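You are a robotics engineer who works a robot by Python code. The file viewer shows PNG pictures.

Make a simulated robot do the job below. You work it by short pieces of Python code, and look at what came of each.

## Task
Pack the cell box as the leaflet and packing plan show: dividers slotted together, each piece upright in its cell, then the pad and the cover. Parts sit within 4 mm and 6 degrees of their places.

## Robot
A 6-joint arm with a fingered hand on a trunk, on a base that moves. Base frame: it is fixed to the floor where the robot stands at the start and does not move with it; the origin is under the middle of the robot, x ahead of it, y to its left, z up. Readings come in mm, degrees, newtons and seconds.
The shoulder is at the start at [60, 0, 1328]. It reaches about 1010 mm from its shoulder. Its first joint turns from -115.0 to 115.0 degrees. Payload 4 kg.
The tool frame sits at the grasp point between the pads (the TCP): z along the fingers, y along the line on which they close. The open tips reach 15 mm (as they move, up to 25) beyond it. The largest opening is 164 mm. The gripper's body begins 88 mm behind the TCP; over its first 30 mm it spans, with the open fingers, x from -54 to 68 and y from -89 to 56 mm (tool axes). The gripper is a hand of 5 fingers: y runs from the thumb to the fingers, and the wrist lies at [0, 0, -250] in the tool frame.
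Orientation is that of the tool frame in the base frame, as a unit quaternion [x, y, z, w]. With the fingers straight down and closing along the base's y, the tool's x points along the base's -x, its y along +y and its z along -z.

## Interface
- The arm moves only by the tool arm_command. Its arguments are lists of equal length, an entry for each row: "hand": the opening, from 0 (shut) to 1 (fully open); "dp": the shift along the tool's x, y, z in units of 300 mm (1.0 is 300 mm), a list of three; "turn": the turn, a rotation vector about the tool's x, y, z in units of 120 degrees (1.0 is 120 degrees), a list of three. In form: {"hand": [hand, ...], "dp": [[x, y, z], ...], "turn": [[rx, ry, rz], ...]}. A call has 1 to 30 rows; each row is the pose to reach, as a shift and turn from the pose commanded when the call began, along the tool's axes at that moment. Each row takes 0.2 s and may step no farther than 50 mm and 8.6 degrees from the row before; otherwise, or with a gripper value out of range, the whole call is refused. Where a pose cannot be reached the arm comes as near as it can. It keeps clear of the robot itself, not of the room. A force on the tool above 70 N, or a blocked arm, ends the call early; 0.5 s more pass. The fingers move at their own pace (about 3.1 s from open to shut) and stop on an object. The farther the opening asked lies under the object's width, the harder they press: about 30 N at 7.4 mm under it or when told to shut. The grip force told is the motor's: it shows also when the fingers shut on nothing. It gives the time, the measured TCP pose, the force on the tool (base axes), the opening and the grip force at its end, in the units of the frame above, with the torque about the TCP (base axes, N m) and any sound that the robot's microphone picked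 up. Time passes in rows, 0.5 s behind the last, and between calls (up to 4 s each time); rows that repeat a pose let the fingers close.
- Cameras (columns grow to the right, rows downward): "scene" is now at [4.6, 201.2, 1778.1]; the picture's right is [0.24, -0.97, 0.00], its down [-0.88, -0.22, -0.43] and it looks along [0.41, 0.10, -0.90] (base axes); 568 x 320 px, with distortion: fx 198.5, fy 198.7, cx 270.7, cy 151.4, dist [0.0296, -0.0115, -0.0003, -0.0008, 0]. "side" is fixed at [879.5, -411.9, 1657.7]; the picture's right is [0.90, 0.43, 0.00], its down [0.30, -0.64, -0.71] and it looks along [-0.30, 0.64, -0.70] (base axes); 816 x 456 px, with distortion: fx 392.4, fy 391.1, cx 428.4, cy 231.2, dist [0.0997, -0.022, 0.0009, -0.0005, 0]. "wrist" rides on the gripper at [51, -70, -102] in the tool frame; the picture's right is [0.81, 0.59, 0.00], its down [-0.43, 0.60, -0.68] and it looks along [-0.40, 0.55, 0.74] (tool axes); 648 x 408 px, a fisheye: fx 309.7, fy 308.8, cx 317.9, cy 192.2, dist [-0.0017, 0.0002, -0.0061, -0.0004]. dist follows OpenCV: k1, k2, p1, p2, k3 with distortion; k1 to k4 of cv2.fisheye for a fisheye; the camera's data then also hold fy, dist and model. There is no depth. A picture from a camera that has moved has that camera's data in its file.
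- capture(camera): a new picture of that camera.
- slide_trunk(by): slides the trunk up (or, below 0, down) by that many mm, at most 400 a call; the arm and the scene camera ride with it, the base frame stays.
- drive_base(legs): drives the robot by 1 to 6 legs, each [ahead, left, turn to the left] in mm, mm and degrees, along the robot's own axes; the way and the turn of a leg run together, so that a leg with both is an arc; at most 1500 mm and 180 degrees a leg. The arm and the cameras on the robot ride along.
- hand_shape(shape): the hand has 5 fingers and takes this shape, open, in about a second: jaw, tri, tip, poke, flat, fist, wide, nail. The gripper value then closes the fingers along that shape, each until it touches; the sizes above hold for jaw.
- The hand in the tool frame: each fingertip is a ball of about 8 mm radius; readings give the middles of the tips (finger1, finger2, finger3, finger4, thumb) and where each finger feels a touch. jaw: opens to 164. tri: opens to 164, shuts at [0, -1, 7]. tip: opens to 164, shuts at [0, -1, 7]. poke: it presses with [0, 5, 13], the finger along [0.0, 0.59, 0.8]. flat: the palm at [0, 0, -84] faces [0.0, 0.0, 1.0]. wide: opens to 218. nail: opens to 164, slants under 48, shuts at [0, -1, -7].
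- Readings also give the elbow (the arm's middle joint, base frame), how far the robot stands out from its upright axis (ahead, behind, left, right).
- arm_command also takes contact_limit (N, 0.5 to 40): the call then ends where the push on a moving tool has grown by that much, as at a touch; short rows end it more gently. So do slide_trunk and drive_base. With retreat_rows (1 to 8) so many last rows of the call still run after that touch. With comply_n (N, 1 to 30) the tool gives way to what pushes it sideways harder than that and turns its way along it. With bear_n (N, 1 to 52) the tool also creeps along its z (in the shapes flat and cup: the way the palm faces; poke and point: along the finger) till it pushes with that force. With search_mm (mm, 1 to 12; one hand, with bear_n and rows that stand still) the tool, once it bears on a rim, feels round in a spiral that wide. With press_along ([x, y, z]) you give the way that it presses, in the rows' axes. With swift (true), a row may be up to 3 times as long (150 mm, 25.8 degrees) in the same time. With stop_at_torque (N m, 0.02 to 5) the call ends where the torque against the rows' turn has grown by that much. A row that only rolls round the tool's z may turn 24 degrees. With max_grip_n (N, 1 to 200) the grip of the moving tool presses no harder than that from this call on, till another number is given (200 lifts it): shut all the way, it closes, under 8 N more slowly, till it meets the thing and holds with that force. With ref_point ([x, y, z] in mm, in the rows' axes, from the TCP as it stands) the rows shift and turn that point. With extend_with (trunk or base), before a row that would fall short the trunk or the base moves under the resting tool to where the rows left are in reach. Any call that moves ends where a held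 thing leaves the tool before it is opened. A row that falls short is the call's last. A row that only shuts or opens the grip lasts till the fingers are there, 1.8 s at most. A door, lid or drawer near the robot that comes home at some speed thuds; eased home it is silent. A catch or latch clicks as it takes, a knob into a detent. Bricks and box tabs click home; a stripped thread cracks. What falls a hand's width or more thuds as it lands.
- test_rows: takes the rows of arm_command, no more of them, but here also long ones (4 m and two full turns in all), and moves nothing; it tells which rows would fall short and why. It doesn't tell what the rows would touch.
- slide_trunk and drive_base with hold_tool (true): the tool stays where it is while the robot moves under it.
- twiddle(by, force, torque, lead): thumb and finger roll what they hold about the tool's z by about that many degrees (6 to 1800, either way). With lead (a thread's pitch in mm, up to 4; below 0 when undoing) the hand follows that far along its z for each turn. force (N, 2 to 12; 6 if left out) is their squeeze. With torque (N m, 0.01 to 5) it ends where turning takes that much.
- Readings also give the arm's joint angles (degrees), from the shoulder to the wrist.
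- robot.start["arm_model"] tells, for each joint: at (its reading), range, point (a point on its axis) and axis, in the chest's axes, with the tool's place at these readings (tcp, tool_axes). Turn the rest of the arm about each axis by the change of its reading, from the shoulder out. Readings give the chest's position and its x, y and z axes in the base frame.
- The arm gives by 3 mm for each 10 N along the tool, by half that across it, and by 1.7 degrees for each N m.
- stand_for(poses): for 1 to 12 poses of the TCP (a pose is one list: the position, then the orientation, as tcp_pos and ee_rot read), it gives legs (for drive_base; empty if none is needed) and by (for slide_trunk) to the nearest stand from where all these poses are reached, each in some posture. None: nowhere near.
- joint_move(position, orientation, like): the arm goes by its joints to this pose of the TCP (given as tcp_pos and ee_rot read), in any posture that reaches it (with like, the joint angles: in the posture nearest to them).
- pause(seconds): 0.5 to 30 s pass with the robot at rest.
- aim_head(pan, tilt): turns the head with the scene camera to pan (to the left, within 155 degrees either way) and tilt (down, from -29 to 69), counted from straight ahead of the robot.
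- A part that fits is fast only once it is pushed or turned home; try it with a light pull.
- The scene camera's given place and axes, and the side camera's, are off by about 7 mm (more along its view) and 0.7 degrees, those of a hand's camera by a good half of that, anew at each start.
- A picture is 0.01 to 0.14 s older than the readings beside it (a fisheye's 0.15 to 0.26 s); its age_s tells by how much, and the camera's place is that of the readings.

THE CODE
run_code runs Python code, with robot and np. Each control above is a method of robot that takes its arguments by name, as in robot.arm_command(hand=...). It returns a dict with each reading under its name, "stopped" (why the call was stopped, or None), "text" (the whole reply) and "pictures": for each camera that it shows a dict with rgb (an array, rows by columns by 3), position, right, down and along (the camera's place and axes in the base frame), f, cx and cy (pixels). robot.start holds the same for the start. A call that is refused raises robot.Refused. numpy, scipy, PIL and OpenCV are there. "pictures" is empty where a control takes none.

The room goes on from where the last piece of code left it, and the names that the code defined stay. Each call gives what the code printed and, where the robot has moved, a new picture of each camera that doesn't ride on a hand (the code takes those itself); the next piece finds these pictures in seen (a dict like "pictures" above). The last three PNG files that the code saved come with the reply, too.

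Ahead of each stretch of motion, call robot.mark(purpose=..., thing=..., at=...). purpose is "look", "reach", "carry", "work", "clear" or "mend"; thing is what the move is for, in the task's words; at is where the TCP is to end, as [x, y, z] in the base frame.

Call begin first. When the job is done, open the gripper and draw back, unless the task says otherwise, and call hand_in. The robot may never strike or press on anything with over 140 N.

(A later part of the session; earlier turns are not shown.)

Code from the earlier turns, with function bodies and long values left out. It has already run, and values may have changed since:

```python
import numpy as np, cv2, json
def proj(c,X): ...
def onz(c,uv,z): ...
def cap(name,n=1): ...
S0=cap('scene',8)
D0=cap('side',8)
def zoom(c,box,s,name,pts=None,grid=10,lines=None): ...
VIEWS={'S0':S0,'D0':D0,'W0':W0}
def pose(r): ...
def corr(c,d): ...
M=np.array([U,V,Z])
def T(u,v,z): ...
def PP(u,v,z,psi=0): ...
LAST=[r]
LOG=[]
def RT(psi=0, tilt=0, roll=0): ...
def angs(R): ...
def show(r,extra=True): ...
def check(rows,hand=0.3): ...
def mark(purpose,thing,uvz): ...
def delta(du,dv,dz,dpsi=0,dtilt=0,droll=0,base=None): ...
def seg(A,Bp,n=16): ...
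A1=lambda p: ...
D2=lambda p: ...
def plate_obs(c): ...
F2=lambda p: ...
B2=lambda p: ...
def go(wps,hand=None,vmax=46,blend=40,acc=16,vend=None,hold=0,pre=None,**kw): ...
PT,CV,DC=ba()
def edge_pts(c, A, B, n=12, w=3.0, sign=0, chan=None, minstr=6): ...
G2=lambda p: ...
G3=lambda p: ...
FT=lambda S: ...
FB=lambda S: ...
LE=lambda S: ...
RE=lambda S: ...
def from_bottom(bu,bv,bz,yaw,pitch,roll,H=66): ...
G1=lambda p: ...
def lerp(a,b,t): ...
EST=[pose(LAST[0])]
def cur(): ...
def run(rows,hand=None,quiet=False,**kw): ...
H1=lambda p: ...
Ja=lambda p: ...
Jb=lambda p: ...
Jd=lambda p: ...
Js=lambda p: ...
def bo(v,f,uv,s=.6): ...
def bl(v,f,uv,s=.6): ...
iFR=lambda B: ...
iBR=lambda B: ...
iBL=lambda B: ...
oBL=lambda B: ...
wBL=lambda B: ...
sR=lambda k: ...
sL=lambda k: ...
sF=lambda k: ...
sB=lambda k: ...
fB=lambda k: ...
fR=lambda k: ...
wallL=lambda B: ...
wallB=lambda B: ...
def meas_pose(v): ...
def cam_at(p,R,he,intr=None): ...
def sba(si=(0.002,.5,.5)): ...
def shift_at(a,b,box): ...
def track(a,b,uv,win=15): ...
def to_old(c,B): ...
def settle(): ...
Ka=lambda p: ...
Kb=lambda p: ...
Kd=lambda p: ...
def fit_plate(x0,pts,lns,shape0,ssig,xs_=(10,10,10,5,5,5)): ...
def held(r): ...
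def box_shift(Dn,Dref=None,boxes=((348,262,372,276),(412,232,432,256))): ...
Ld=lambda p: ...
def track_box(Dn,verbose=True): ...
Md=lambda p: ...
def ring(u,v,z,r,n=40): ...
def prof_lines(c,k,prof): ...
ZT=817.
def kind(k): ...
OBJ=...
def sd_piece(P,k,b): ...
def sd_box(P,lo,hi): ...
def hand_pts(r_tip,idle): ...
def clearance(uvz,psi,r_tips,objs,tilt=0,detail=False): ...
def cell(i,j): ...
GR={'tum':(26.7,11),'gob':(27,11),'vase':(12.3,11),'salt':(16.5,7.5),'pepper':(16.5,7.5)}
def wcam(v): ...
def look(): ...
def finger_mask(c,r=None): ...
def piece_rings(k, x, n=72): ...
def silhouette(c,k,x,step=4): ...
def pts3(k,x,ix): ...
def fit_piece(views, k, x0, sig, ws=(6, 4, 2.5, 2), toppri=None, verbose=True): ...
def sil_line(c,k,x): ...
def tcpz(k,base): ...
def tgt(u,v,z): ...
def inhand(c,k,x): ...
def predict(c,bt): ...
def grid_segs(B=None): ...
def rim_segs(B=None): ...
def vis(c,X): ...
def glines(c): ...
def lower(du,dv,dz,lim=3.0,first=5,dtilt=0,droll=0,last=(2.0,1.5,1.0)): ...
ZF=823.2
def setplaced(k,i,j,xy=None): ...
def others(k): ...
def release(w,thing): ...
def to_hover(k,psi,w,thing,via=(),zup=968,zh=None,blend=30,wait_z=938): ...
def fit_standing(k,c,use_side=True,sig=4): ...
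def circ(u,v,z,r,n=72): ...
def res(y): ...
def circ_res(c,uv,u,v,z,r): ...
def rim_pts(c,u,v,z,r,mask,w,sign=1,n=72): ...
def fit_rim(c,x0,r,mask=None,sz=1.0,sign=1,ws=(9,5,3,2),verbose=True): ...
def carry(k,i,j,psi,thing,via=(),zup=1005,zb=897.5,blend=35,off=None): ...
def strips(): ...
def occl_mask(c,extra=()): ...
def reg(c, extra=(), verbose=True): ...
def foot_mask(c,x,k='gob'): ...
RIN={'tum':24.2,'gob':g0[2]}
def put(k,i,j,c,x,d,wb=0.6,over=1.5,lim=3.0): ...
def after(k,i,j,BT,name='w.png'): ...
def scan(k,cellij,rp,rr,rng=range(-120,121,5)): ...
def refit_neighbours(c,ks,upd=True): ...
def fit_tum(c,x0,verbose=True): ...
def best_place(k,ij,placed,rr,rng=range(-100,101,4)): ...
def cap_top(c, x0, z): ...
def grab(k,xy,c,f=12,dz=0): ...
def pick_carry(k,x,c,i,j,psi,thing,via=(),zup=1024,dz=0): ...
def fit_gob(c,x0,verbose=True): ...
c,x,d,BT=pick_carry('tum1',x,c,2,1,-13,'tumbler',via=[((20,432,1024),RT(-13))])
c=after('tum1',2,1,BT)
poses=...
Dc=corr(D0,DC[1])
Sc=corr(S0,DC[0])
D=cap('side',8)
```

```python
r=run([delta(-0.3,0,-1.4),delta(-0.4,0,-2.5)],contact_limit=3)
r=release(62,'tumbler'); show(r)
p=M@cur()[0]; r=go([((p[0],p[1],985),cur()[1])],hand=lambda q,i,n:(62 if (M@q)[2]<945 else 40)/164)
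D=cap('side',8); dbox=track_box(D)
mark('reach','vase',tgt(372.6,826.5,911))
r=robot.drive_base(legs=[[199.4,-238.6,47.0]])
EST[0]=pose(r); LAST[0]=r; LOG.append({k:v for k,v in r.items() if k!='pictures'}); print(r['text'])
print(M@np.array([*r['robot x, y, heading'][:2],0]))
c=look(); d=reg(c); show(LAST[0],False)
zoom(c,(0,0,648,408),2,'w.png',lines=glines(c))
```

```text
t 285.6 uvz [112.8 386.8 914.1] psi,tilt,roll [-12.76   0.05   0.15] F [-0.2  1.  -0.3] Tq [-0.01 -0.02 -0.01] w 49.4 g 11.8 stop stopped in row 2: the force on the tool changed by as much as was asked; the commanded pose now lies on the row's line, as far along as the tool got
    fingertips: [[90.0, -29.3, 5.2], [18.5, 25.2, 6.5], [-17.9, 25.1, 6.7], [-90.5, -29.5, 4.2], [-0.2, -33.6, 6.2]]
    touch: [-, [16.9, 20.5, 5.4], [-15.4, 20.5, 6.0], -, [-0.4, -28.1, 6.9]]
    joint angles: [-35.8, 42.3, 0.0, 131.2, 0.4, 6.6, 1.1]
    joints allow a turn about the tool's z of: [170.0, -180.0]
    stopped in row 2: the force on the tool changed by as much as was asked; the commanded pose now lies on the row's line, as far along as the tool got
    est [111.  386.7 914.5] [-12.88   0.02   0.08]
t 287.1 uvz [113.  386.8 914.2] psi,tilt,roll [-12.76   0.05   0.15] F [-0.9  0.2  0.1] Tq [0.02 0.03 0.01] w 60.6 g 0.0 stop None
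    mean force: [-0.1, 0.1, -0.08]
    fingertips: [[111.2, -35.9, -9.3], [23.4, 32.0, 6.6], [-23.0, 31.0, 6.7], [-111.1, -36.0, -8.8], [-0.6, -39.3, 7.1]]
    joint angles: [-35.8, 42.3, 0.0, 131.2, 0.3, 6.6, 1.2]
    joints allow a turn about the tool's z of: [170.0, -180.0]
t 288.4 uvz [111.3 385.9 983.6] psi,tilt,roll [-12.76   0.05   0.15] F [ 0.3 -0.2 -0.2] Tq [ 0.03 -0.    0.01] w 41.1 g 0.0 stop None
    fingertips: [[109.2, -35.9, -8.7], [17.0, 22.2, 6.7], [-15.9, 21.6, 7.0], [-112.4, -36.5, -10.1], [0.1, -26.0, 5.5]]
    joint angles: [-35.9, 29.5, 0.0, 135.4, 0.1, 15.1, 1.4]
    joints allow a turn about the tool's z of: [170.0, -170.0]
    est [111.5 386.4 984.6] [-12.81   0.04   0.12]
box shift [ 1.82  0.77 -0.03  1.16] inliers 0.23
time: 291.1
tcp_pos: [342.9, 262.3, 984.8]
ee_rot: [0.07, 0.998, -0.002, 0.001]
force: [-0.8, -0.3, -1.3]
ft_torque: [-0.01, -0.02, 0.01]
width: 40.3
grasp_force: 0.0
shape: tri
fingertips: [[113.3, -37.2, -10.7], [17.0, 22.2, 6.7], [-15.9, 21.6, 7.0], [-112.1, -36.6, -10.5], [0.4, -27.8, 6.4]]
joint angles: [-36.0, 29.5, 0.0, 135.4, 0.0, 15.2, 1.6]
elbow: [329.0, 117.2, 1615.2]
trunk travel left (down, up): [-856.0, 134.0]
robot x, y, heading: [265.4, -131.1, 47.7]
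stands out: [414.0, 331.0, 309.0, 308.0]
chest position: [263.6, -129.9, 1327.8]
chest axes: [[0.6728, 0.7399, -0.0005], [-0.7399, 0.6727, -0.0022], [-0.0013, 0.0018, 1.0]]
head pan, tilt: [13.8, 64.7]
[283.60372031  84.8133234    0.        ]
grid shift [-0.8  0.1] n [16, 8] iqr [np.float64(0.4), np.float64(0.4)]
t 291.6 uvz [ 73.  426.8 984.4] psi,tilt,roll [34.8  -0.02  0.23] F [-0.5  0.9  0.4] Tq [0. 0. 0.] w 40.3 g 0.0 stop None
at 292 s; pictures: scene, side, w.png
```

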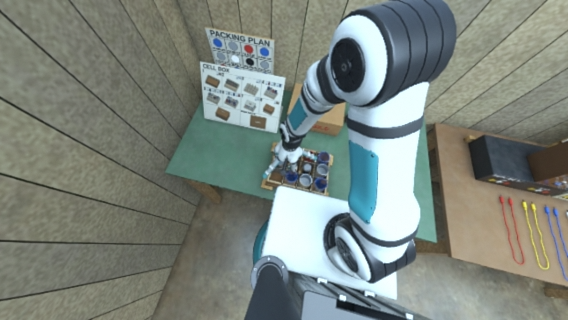

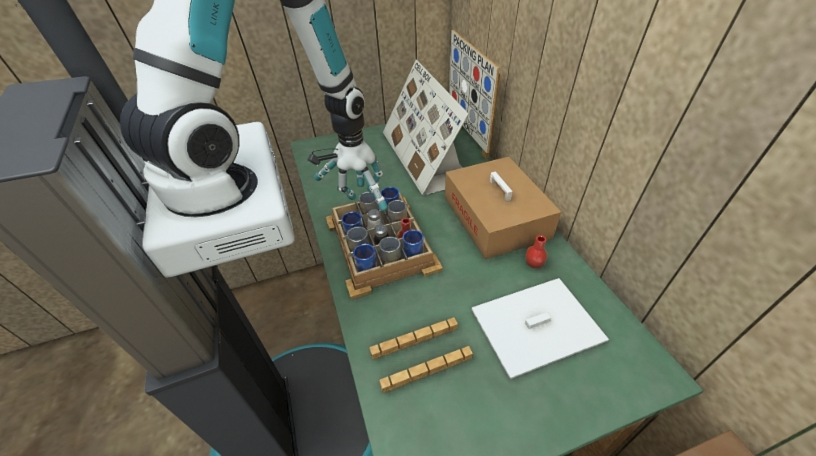

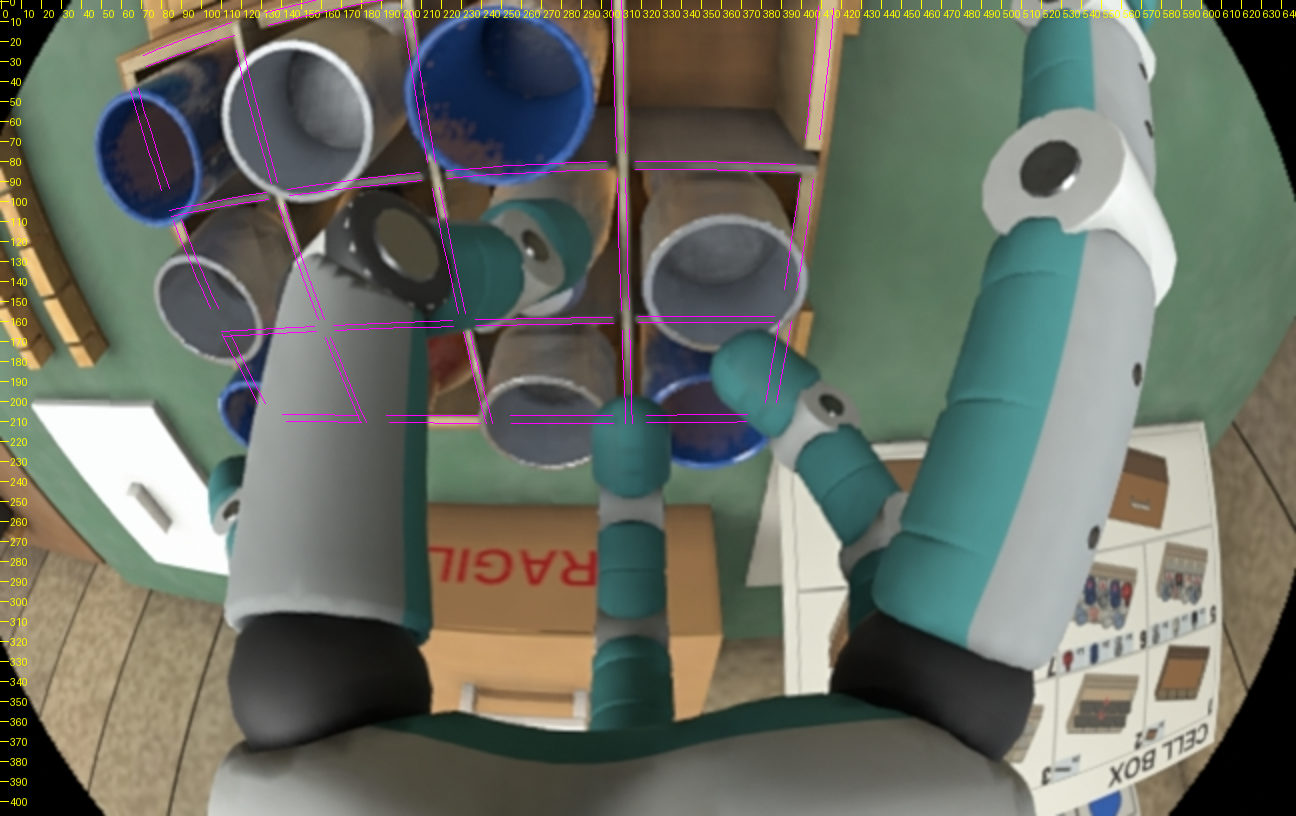

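```python
m=finger_mask(c)
for k in ['tum1','gob1','tum2','gob2','gob3','gob4','tum3']:
    o=OBJ[k]; y=fit_rim(c,[o[0],o[1],918],RIN[kind(k)],mask=m,sz=0.05,ws=(5,3,2),verbose=False); print(k,(y[:2]-o[:2]-d).round(1))
GR['vase']=(12.3,8.5)
scan('vase2',(1,1),[20.3,26],[20.3,24],range(-100,101,4))
r=to_hover('vase2',60,38,'vase',zup=985,zh=945)
if r:
    c=look(); print(M@c['tcp'][0]); x=fit_standing('vase2',c)
    CV=[(25.8,709),(27.7,926.2),(312.8,926.4),(311.9,706.2)]
    L=[proj(c,seg(T(*CV[i],923.5),T(*CV[(i+1)%4],923.5),30)) for i in (1,2)]
    zoom(c,(0,0,648,408),2,'w.png',lines=[sil_line(c,'vase2',x)]+L)
```

```text
tum1 [ 0.9 -1.3]
gob1 [ 0.5 -1.7]
tum2 [ 3.  -1.2]
gob2 [-0.5 -1.2]
gob3 [2.7 0.8]
gob4 [ 0.2 -1.7]
tum3 [-0.5 -2.9]
pick  -96:2cr -92:10cr -88:10cr -84:4cr 48:2cr 52:10cr 56:10cr 60:10cr 64:10cr 68:11cr 72:12cr 76:12cr 80:14cr 84:15cr 88:16cr 92:16cr 96:15cr 100:14cr
place -84:2.3g2 -80:3.9t1 -76:2.5t1 -72:1.3t1 -16:2.0g2 -12:3.3g2 -8:3.8t1
t 294.9 uvz [372.2 826.8 945.8] psi,tilt,roll [59.96  0.06 -0.36] F [ 0.5 -0.4 -0.7] Tq [ 0.01 -0.01 -0.03] w 38.3 g 0.0 stop None
    fingertips: [[113.3, -37.2, -10.7], [15.0, 20.7, 5.7], [-15.0, 21.6, 5.8], [-112.3, -36.8, -10.9], [0.2, -27.3, 6.7]]
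    joint angles: [8.2, 69.3, 0.0, 58.9, 0.5, 51.7, -67.9]
    joints allow a turn about the tool's z of: [240.0, -100.0]
    est [371.6 825.9 946.4] [59.99  0.02 -0.11]
[373.75156829 827.33935386 943.59526458]
vase2 bottom [372.  829.  817.7] top offset [-0.1  0. ] n [76] inl 1.0 sd [0.1 0.1 0.2 0.1 0.1]
at 295 s; pictures: scene, side, w.png
```

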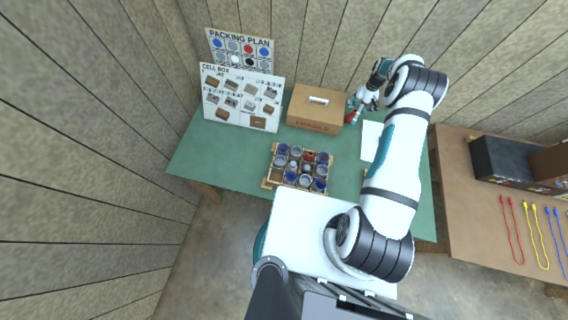

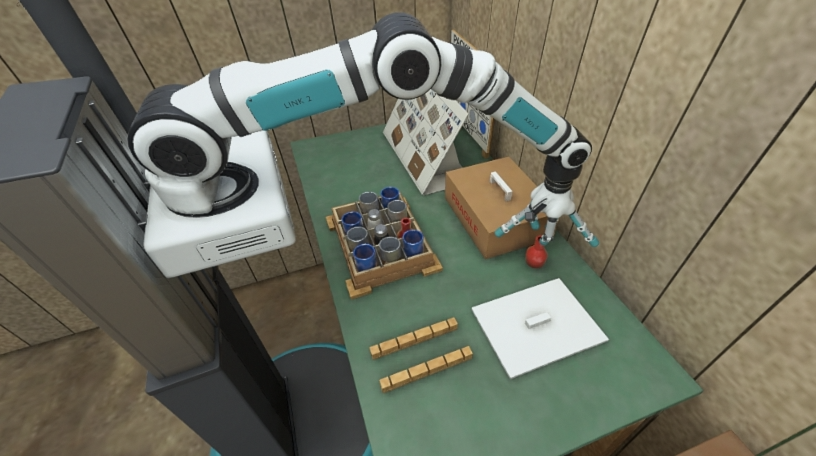

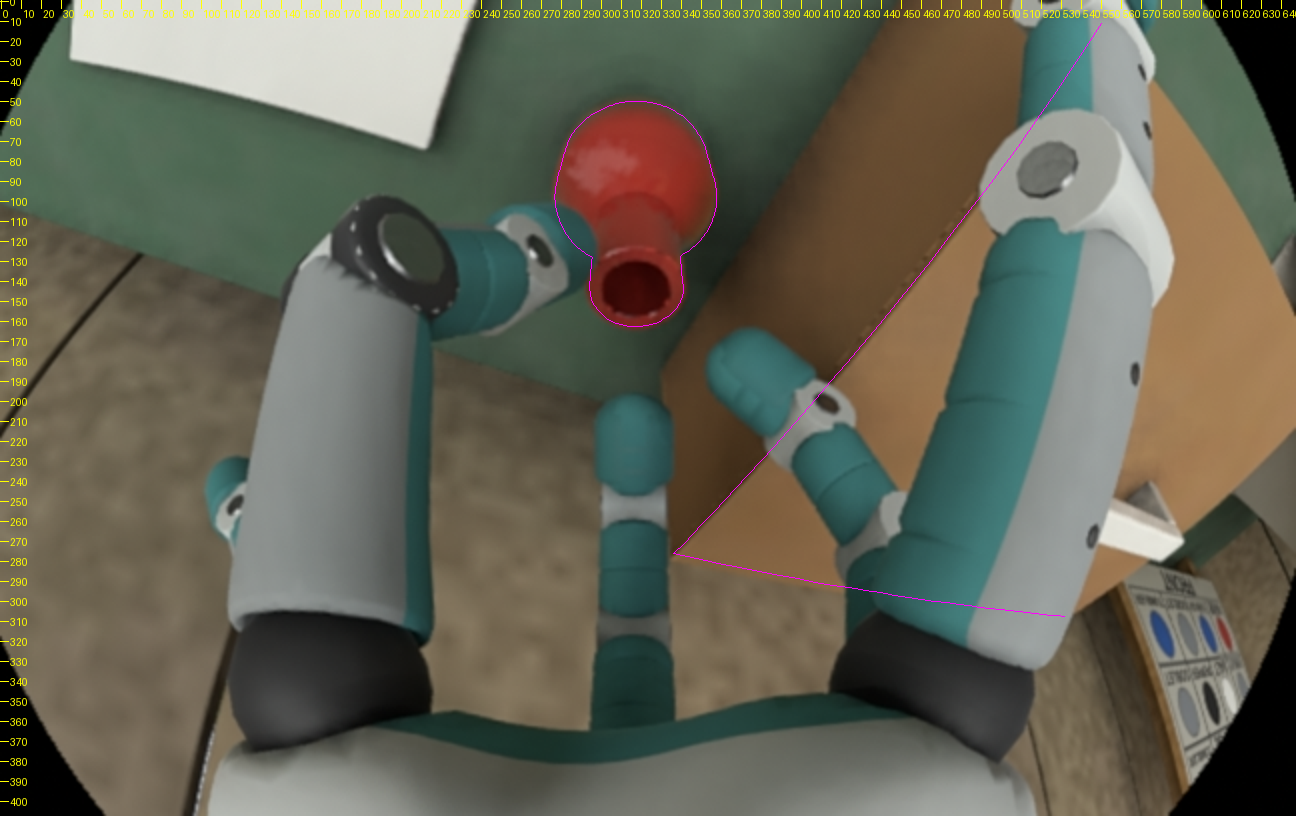

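```python
gx=np.array(x[:2]); OBJ['vase2'][:2]=gx
print(clearance((*gx,tcpz('vase2',ZT)),60,[20.3,27],others('vase2')))
r=grab('vase2',gx,c)
c=look(); show(LAST[0]); m=finger_mask(c); print(M@c['tcp'][0])
y=fit_rim(c,[*gx,912.3],8.4,sz=0.2,ws=(6,4,2))
x=fit_piece([(c,m,0.6,3,1)],'vase2',[*gx,ZT,*(y[:2]-gx)],[3,3,0.3,9,9],toppri=(y[:2],0.2))
zoom(c,(200,0,440,260),4,'w0.png',lines=[sil_line(c,'vase2',x),proj(c,circ(*y,8.4))])
BT=inhand(c,'vase2',x); print(np.round(BT,1))
if held(LAST[0]):
    r=carry('vase2',1,1,-9,'vase',zup=1036,blend=45,off=M@(RT(-9)@np.array([0,2.5,0])))
    if r:
        c=look(); show(LAST[0]); m=finger_mask(c); x0=predict(c,BT); print(np.round(x0,1),M@c['tcp'][0])
        y=fit_rim(c,[x0[0]+x0[3],x0[1]+x0[4],x0[2]+95],8.4,sz=0.2,ws=(6,4,2))
        x=fit_piece([(c,m,0.6,3,1)],'vase2',x0,[4,4,0.3,9,9],toppri=(y[:2],0.2)); d=reg(c,[('vase2',x)]); print('off',(cell(1,1)+d-x[:2]).round(1))
        zoom(c,(120,0,520,260),3.5,'w.png',lines=[sil_line(c,'vase2',x)]+glines(c)); print(check([delta(0,0,-40),delta(0,0,-76)]))
```

```text
(np.float64(8.914107121783651), 'cover')
t 297.7 uvz [370.2 829.2 912.5] psi,tilt,roll [59.96  0.06 -0.36] F [ 0.6 -0.7  0.3] Tq [-0.03  0.04 -0.01] w 19.7 g 7.9 stop None
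    fingertips: [[112.4, -35.7, -9.6], [11.1, 16.1, 6.9], [-11.2, 14.1, 6.9], [-111.7, -35.3, -9.9], [-0.1, -18.8, 6.9]]
    touch: [-, [7.0, 10.9, 6.4], [-7.4, 10.4, 7.3], -, [1.0, -11.8, 7.0]]
    joint angles: [8.1, 73.8, 0.0, 55.5, 0.5, 50.5, -67.7]
    joints allow a turn about the tool's z of: [240.0, -100.0]
    est [369.7 828.6 912.5] [59.98  0.03 -0.18]
t 298.2 uvz [370.1 829.2 912.3] psi,tilt,roll [59.96  0.06 -0.36] F [-0.5  0.1 -0.4] Tq [-0.01  0.    0.  ] w 19.1 g 9.7 stop None
    mean force: [-0.34, -0.05, -0.04]
    fingertips: [[103.1, -33.3, -1.9], [11.1, 16.1, 6.9], [-11.1, 14.7, 6.3], [-103.6, -32.6, -1.9], [0.1, -17.4, 7.0]]
    touch: [-, [6.6, 11.2, 7.3], [-6.7, 11.0, 6.4], -, [1.3, -12.5, 7.9]]
    joint angles: [8.1, 73.9, 0.0, 55.4, 0.5, 50.6, -67.7]
[372.29020901 829.46557732 909.47732227]
rim [370.8 830.  912.3] n 64 inl 0.72
vase2 bottom [371.6 829.7 817.1] top offset [-0.8  0.2] n [62] inl 0.92 sd [0.2 0.2 0.3 0.3 0.3]
[[-0.   0.1 92.4]
 [ 0.3  1.6 -2.6]]
t 302.3 uvz [ 45.8 388.2 993.9] psi,tilt,roll [-9.01 -0.1  -0.05] F [-0.6  0.5 -1.5] Tq [-0.01 -0.01 -0.03] w 19.2 g 12.5 stop None
    fingertips: [[89.4, -29.3, 5.5], [10.5, 15.1, 6.7], [-10.6, 15.0, 6.3], [-89.2, -28.4, 5.1], [-0.3, -16.1, 5.9]]
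    touch: [-, [6.7, 12.2, 6.6], [-6.7, 9.6, 6.4], -, [1.2, -10.9, 7.0]]
    joint angles: [-43.4, 27.2, 0.0, 137.8, -0.2, 15.0, 53.3]
    joints allow a turn about the tool's z of: [120.0, -220.0]
    est [ 45.3 388.2 993. ] [-9.   -0.03 -0.02]
t 302.8 uvz [ 46.  388.  993.5] psi,tilt,roll [-9.01  0.    0.  ] F [ 0.3 -0.6 -0.9] Tq [ 0.01 -0.01 -0.02] w 19.2 g 12.1 stop None
    mean force: [-0.02, -0.17, -1.55]
    fingertips: [[89.4, -29.3, 5.5], [10.5, 15.1, 6.7], [-10.6, 15.0, 6.3], [-89.2, -28.4, 5.1], [-0.3, -16.1, 5.9]]
    touch: [-, [7.2, 12.7, 6.9], [-7.0, 10.1, 6.7], -, [1.3, -10.9, 6.9]]
    joint angles: [-43.4, 27.2, 0.0, 137.8, -0.1, 14.9, 53.1]
[ 47.8 388.9 899.   -0.2   1.4] [ 47.71539817 388.69981895 991.36703044]
rim [ 47.4 390.9 994. ] n 54 inl 0.8
vase2 bottom [ 48.  385.6 899. ] top offset [-0.5  5.2] n [62] inl 0.84 sd [0.1 0.2 0.3 0.3 0.3]
grid shift [-0.7 -0.4] n [11, 11] iqr [np.float64(0.3), np.float64(0.2)]
off [-2.7  0.7]
every row is in reach
at 303 s; pictures: scene, side, w0.png, w.png
```

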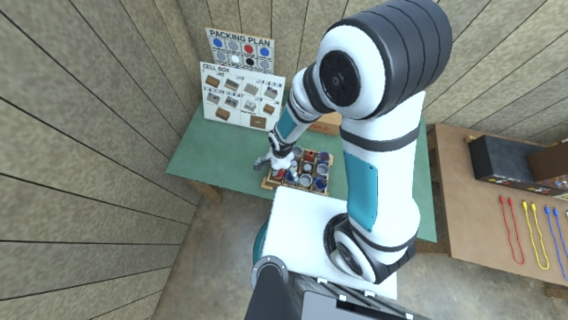

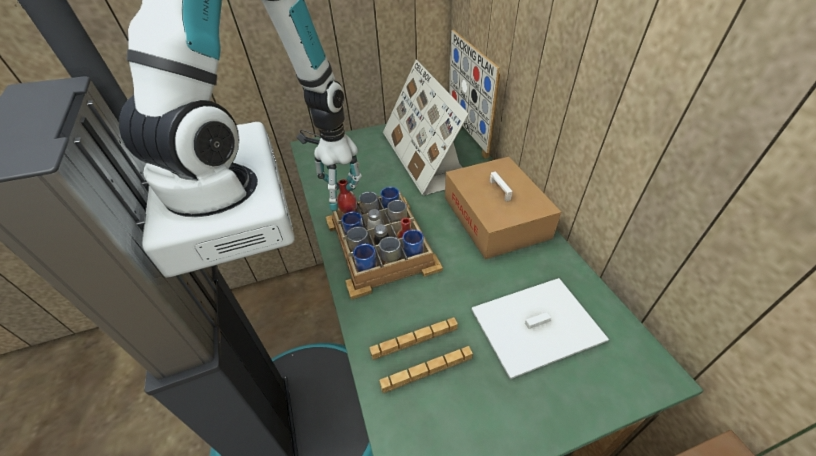

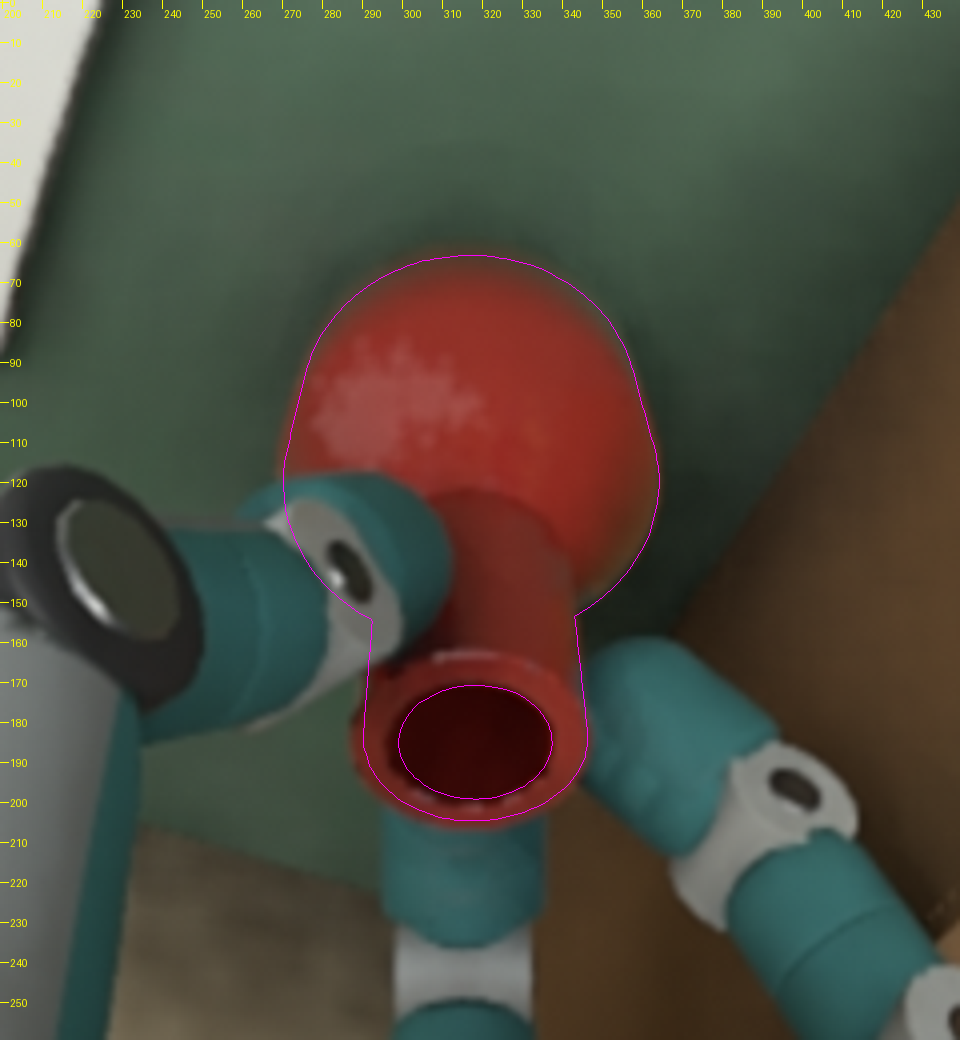

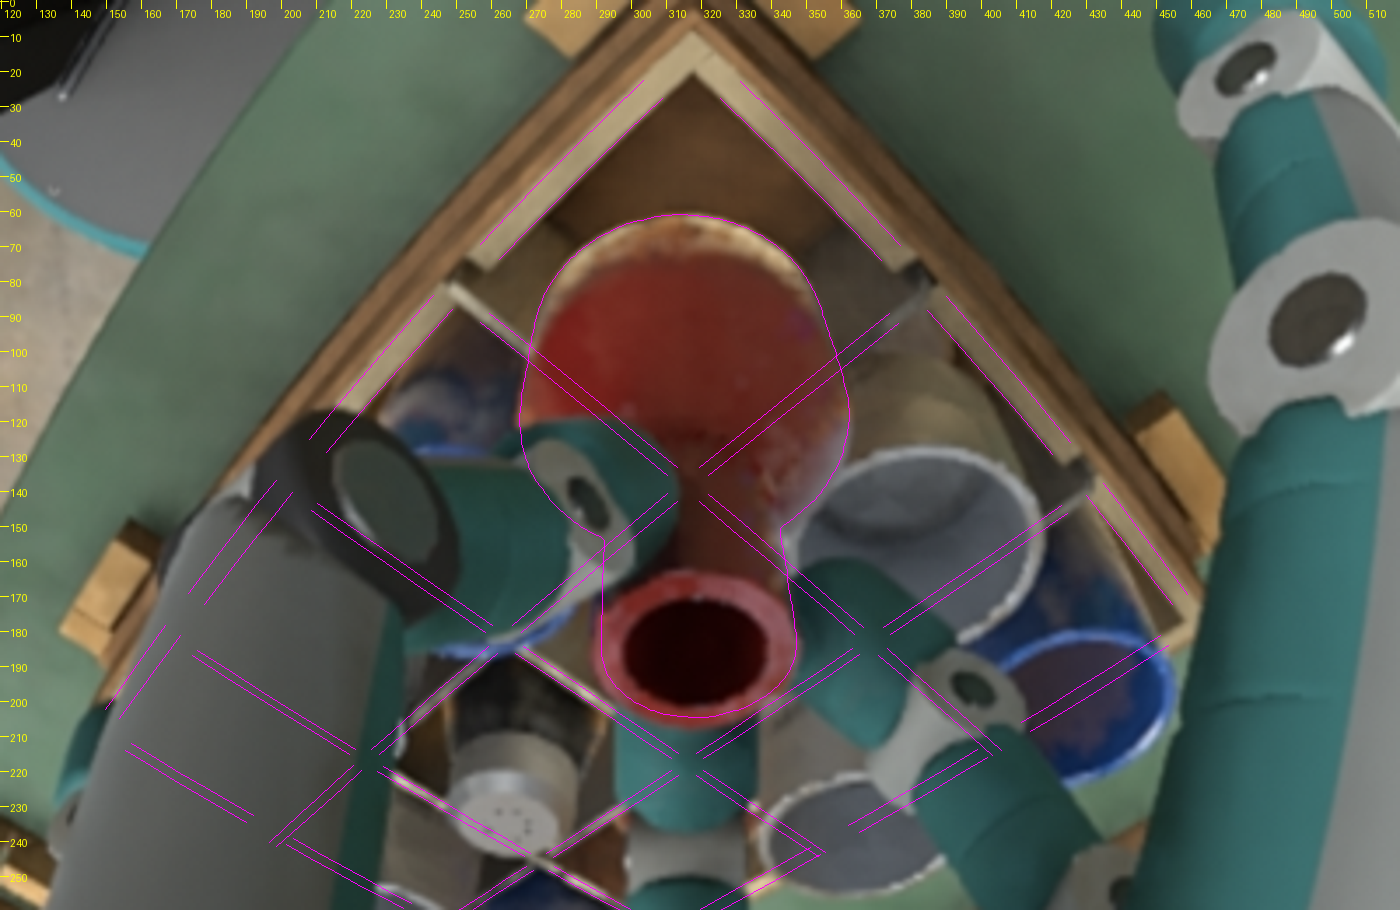

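```python
y=fit_rim(c,[x0[0]+x0[3],x0[1]+x0[4],x0[2]+95],9.0,sz=0.2,ws=(6,4,2))
x=fit_piece([(c,m,0.6,3,1)],'vase2',x0,[4,4,0.3,9,9],toppri=(y[:2],0.2))
for k in ['tum1','gob2','tum3']:
    o=OBJ[k]; mm=occl_mask(c,[('vase2',x)]) if False else m.copy(); cv2.fillConvexPoly(mm,cv2.convexHull(np.round(sil_line(c,'vase2',x)).astype(np.int32)),1)
    try: yy=fit_rim(c,[o[0],o[1],918],RIN[kind(k)],mask=mm,sz=0.05,ws=(5,3,2),verbose=False); print(k,(yy[:2]-o[:2]-d).round(1))
    except Exception as e: print(k,e)
e=cell(1,1)+d-x[:2]; P=M@c['tcp'][0]; tp=(P[0]+e[0]-d[0],P[1]+e[1]-d[1],P[2]-(x[2]-ZF)); print(e,tp)
for psi in (-15,-12,-9,-6): print(psi,[clearance(tp,psi,[rt],others('vase2')) for rt in (18.5,23.5)])
Sn=cap('scene',8); D=cap('side',8); Dc=corr(D,DC[1]); zoom(Dc,(310,160,400,250),10,'s.png',lines=[sil_line(Dc,'vase2',x)])
```

```text
rim [ 47.4 389.9 995.4] n 72 inl 0.99
vase2 bottom [ 48.  385.9 899. ] top offset [-0.5  3.9] n [62] inl 0.85 sd [0.1 0.2 0.3 0.3 0.3]
tum1 [0.7 0.4]
gob2 [-0.5 -0.7]
tum3 [-0.9 -0.9]
[-2.65563086  0.35390172] (np.float64(45.75976731354444), np.float64(389.45372067614716), np.float64(915.5536646243779))
-15 [(np.float64(2.6239767858734844), 'gob2'), (np.float64(-0.16911748007756877), 'gob2')]
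-12 [(np.float64(3.4673358483083394), 'gob2'), (np.float64(0.8689860784957695), 'gob2')]
-9 [(np.float64(1.7332790599515917), 'tum1'), (np.float64(1.7332790599515917), 'tum1')]
-6 [(np.float64(-0.8976983073702982), 'tum1'), (np.float64(-0.8976983073702982), 'tum1')]
at 303 s; pictures: s.png
```

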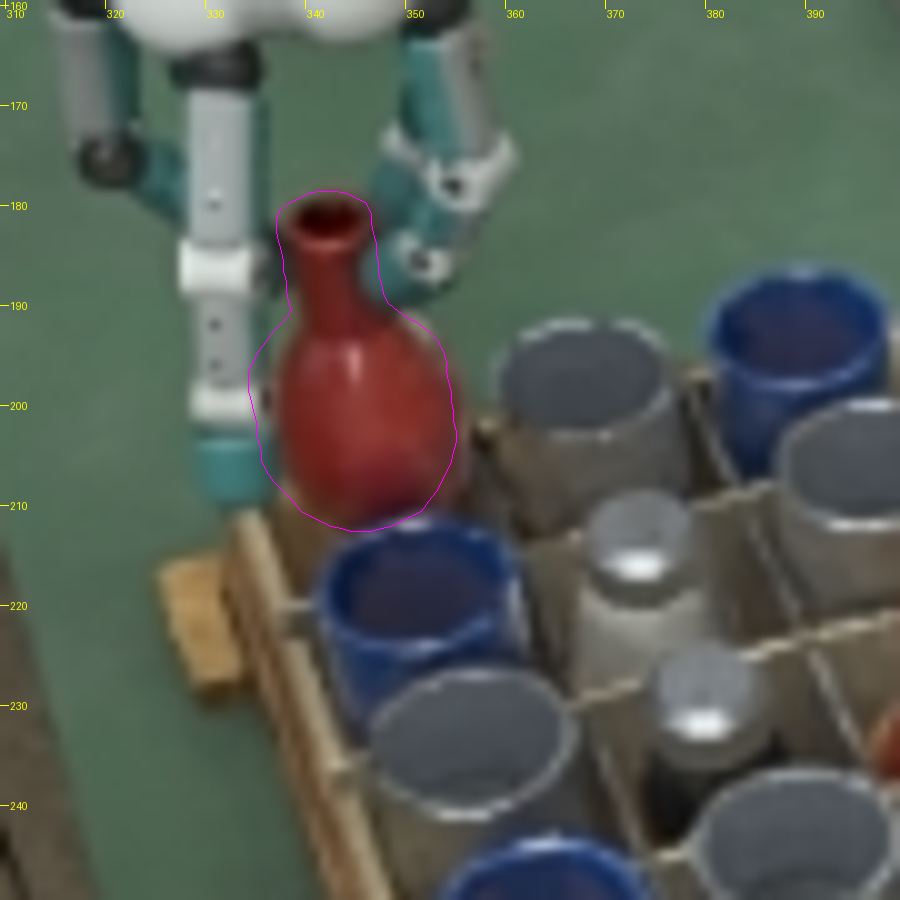

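```python
def lower(du,dv,dz,lim=3.0,first=5,dtilt=0,droll=0,last=(2.0,1.5,1.0),dpsi=0):
    a=delta(du,dv,-first,dpsi,dtilt,droll); e=delta(du,dv,dz,dpsi,dtilt,droll); b=cur()
    rows=[lerp(b,(a[0]+[0,0,first*0.5],a[1]),0.6),a] if np.hypot(du,dv)>1.5 or abs(dtilt)+abs(droll)+abs(dpsi)>0.5 else [a]
    L=-dz-first; body=L-sum(last); n=max(1,int(np.ceil(body/5.0)))
    s=np.r_[np.linspace(0,body,n+1)[1:],body+np.cumsum(last)]
    rows+=[lerp(a,e,t/L) for t in s]
    return run(rows,contact_limit=lim)
x=np.array([48.3,387.0,899.0,-0.9,2.9]); BT=inhand(c,'vase2',x); RIN['vase']=9.0
r=lower(-2.3,-0.7,-(899-ZF)-1.0,dpsi=-1.5)
c=after('vase2',1,1,BT)
```

```text
t 306.7 uvz [ 42.9 386.8 916.7] psi,tilt,roll [-10.4   0.    0. ] F [-0.3  0.6 -1.7] Tq [-0.01  0.04  0.01] w 18.7 g 12.5 stop None
    fingertips: [[89.4, -29.3, 5.5], [10.5, 15.1, 6.7], [-10.6, 15.0, 6.3], [-89.2, -28.4, 5.1], [0.0, -16.7, 8.1]]
    touch: [-, [7.6, 11.5, 6.6], [-7.0, 10.0, 6.1], -, [0.3, -11.3, 7.2]]
    joint angles: [-44.0, 41.5, 0.0, 133.1, -0.6, 5.4, 55.5]
    joints allow a turn about the tool's z of: [120.0, -230.0]
    est [ 43.  387.3 916.3] [-10.47  -0.02  -0.01]
t 307.2 uvz [ 42.9 386.8 916.8] psi,tilt,roll [-10.4   0.    0. ] F [-0.3  0.3 -1.5] Tq [0.02 0.02 0.02] w 18.7 g 11.7 stop None
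    mean force: [0.22, -0.01, -0.84]
    fingertips: [[89.4, -29.3, 5.5], [10.5, 15.1, 6.7], [-10.6, 15.0, 6.3], [-89.2, -28.4, 5.1], [0.0, -16.7, 8.1]]
    touch: [-, [6.7, 11.8, 6.9], [-6.7, 10.9, 5.7], -, [1.2, -10.3, 7.1]]
    joint angles: [-44.0, 41.5, 0.0, 133.1, -0.5, 5.4, 55.5]
grid shift [0 0] n [3, 0] iqr [np.float64(0.2), None]
pred [ 45.2 385.5 822.1  -1.    3. ] bottom off [-0.9 -1.2]
rim [ 43.7 387.6 919.4] n 72 inl 0.99
top off centre [-2.4  0.9]
at 307 s; pictures: scene, side, w.png
```

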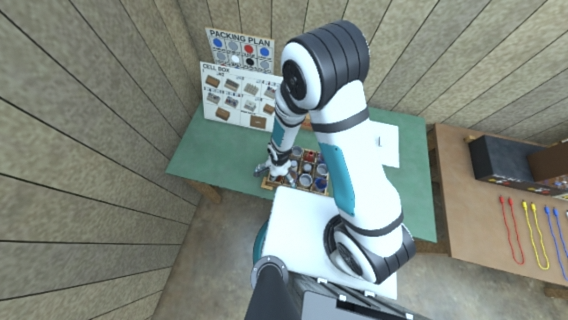

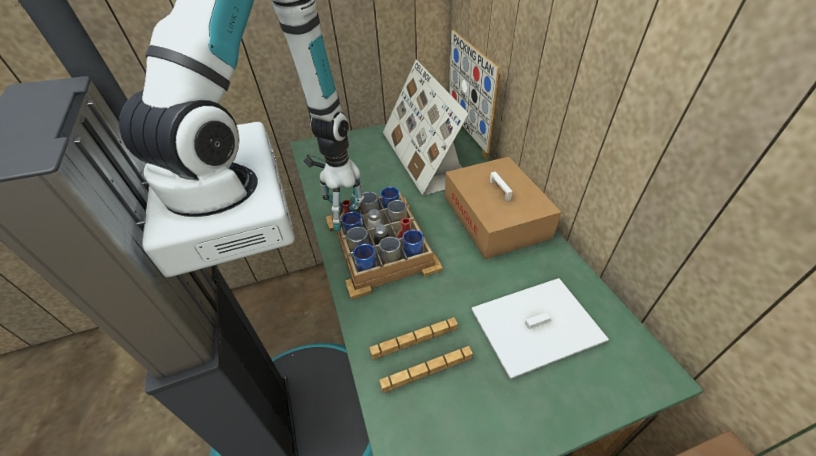

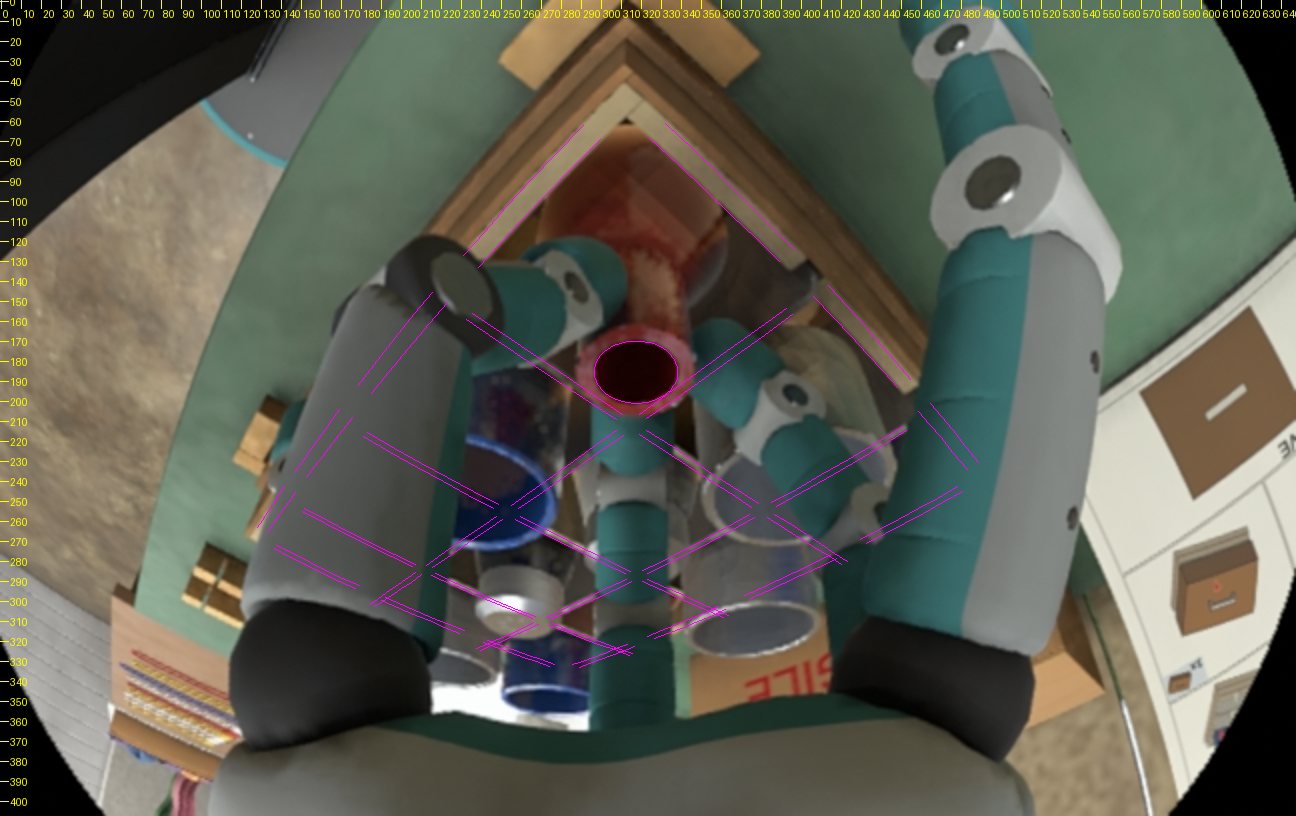

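```python
setplaced('vase2',1,1)
for v in VIEWS:
    if v.startswith('W'):
        try: p,R=wcam(v)['tcp']; print(v,(M@p).round(0),angs(R).round(0)[0],end=' | ')
        except Exception as e: pass
D=cap('side',12); Dc=corr(D,DC[1]); zoom(Dc,(465,270,615,385),8,'s.png'); zoom(Dc,(440,150,570,265),8,'s2.png')
```

```text
W1 [511. 474. 944.] -0.0 | W2 [514. 483. 884.] -1.0 | W4 [145. 487. 954.] -0.0 | W5 [143. 486. 934.] -1.0 | W6 [145. 485. 916.] -2.0 | W7 [145. 491. 875.] -1.0 | W8 [501. 522. 904.] -1.0 | W10 [130. 418. 950.] -0.0 | W11 [129. 426. 928.] -0.0 | W12 [129. 415. 877.] -0.0 | W13 [526. 350. 905.] -0.0 | W15 [ 81. 457. 963.] 89.0 | W16 [ 80. 449. 957.] 88.0 | W17 [ 80. 449. 957.] 88.0 | W18 [ 79. 452. 933.] 86.0 | W21 [526. 397. 907.] -0.0 | W22 [146. 453. 962.] 90.0 | W23 [152. 452. 951.] 91.0 | W25 [526. 433. 905.] -0.0 | W26 [210. 451. 956.] 90.0 | W27 [212. 452. 946.] 90.0 | W101 [365. 407. 934.] 45.0 | W102 [365. 407. 935.] 45.0 | W103 [361. 408. 906.] 45.0 | W104 [180. 515. 988.] 5.0 | W105 [176. 522. 915.] 5.0 | W106 [179. 521. 912.] 5.0 | W107 [370. 662. 929.] -5.0 | W108 [369. 660. 908.] -5.0 | W109 [245. 520. 989.] 2.0 | W110 [243. 519. 913.] 2.0 | W111 [114. 630. 932.] -2.0 | W112 [112. 627. 909.] -2.0 | W113 [115. 522. 988.] -7.0 | W114 [109. 518. 913.] -7.0 | W115 [-69. 545. 933.] -51.0 | W116 [-72. 541. 909.] -51.0 | W117 [ 49. 519. 987.] -13.0 | W118 [ 47. 520. 915.] -13.0 | W119 [-191.  364.  925.] 0.0 | W120 [-191.  365.  902.] 0.0 | W121 [179. 452. 983.] 0.0 | W122 [180. 453. 908.] 0.0 | W123 [-333.  395.  932.] 27.0 | W124 [-334.  397.  904.] 27.0 | W125 [113. 454. 983.] -0.0 | W126 [111. 454. 909.] 0.0 | W127 [-193.  563.  934.] 28.0 | W128 [-196.  564.  907.] 28.0 | W129 [242. 452. 985.] 77.0 | W130 [246. 453. 912.] 77.0 | W131 [-187.  459.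  934.] -37.0 | W132 [-190.  457.  908.] -37.0 | W133 [ 47. 455. 987.] -78.0 | W134 [ 46. 453. 913.] -78.0 | W135 [-86. 433. 931.] -36.0 | W136 [-85. 434. 908.] -36.0 | W137 [244. 383. 987.] 77.0 | W138 [246. 386. 913.] 77.0 | W139 [-435.  372.  933.] 35.0 | W140 [-432.  371.  906.] 35.0 | W141 [179. 388. 986.] -13.0 | W142 [179. 385. 911.] -13.0 | W143 [-339.  553.  935.] -13.0 | W144 [-340.  551.  907.] -13.0 | W145 [114. 387. 983.] -13.0 | W146 [113. 386. 915.] -13.0 | W147 [ 75. 427. 983.] 35.0 | W148 [374. 827. 944.] 60.0 | W149 [372. 829. 909.] 60.0 | W150 [ 48. 389. 991.] -9.0 | W151 [ 45. 387. 914.] -10.0 |
at 307 s; pictures: s.png, s2.png
```

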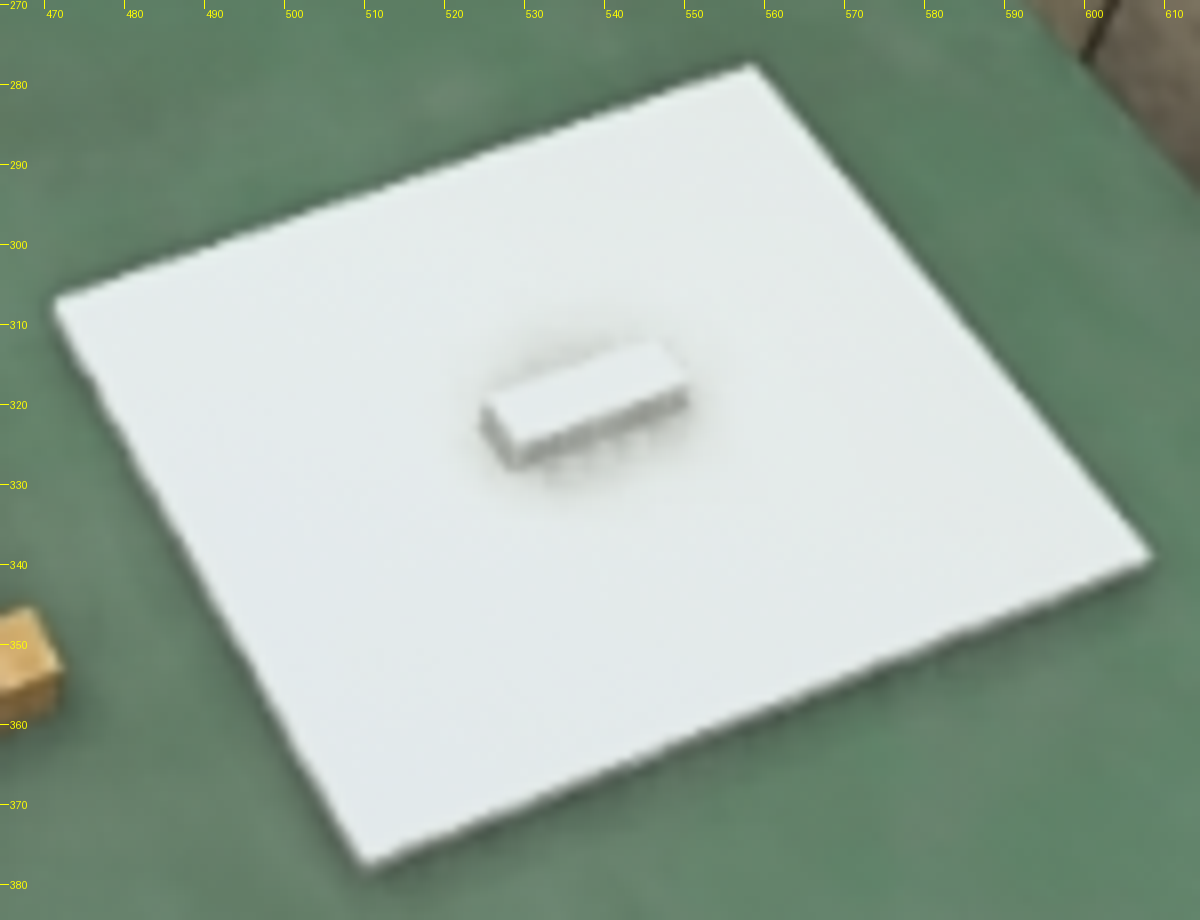

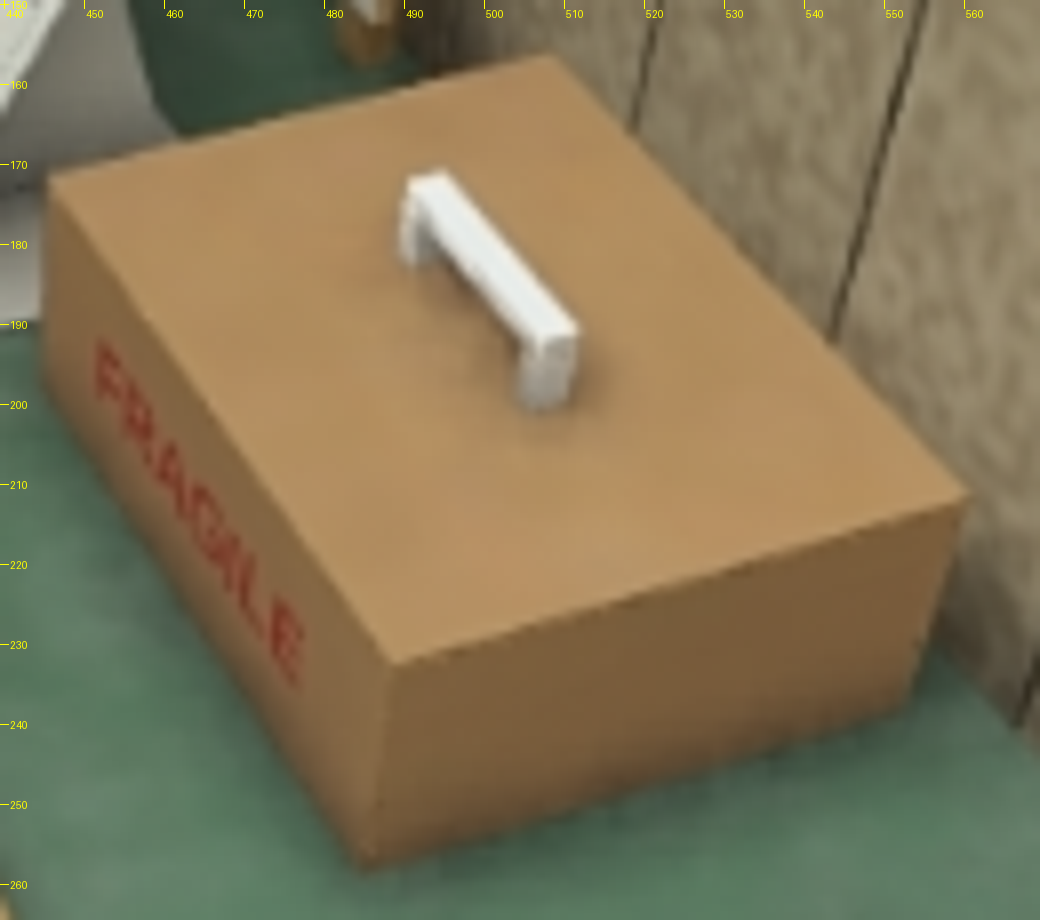

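```python
w7=wcam('W107'); w48=wcam('W148')
zoom(w7,(180,120,390,310),5,'w.png'); zoom(w48,(20,0,260,100),5,'w0.png')
```

```text
at 307 s; pictures: w.png, w0.png
```

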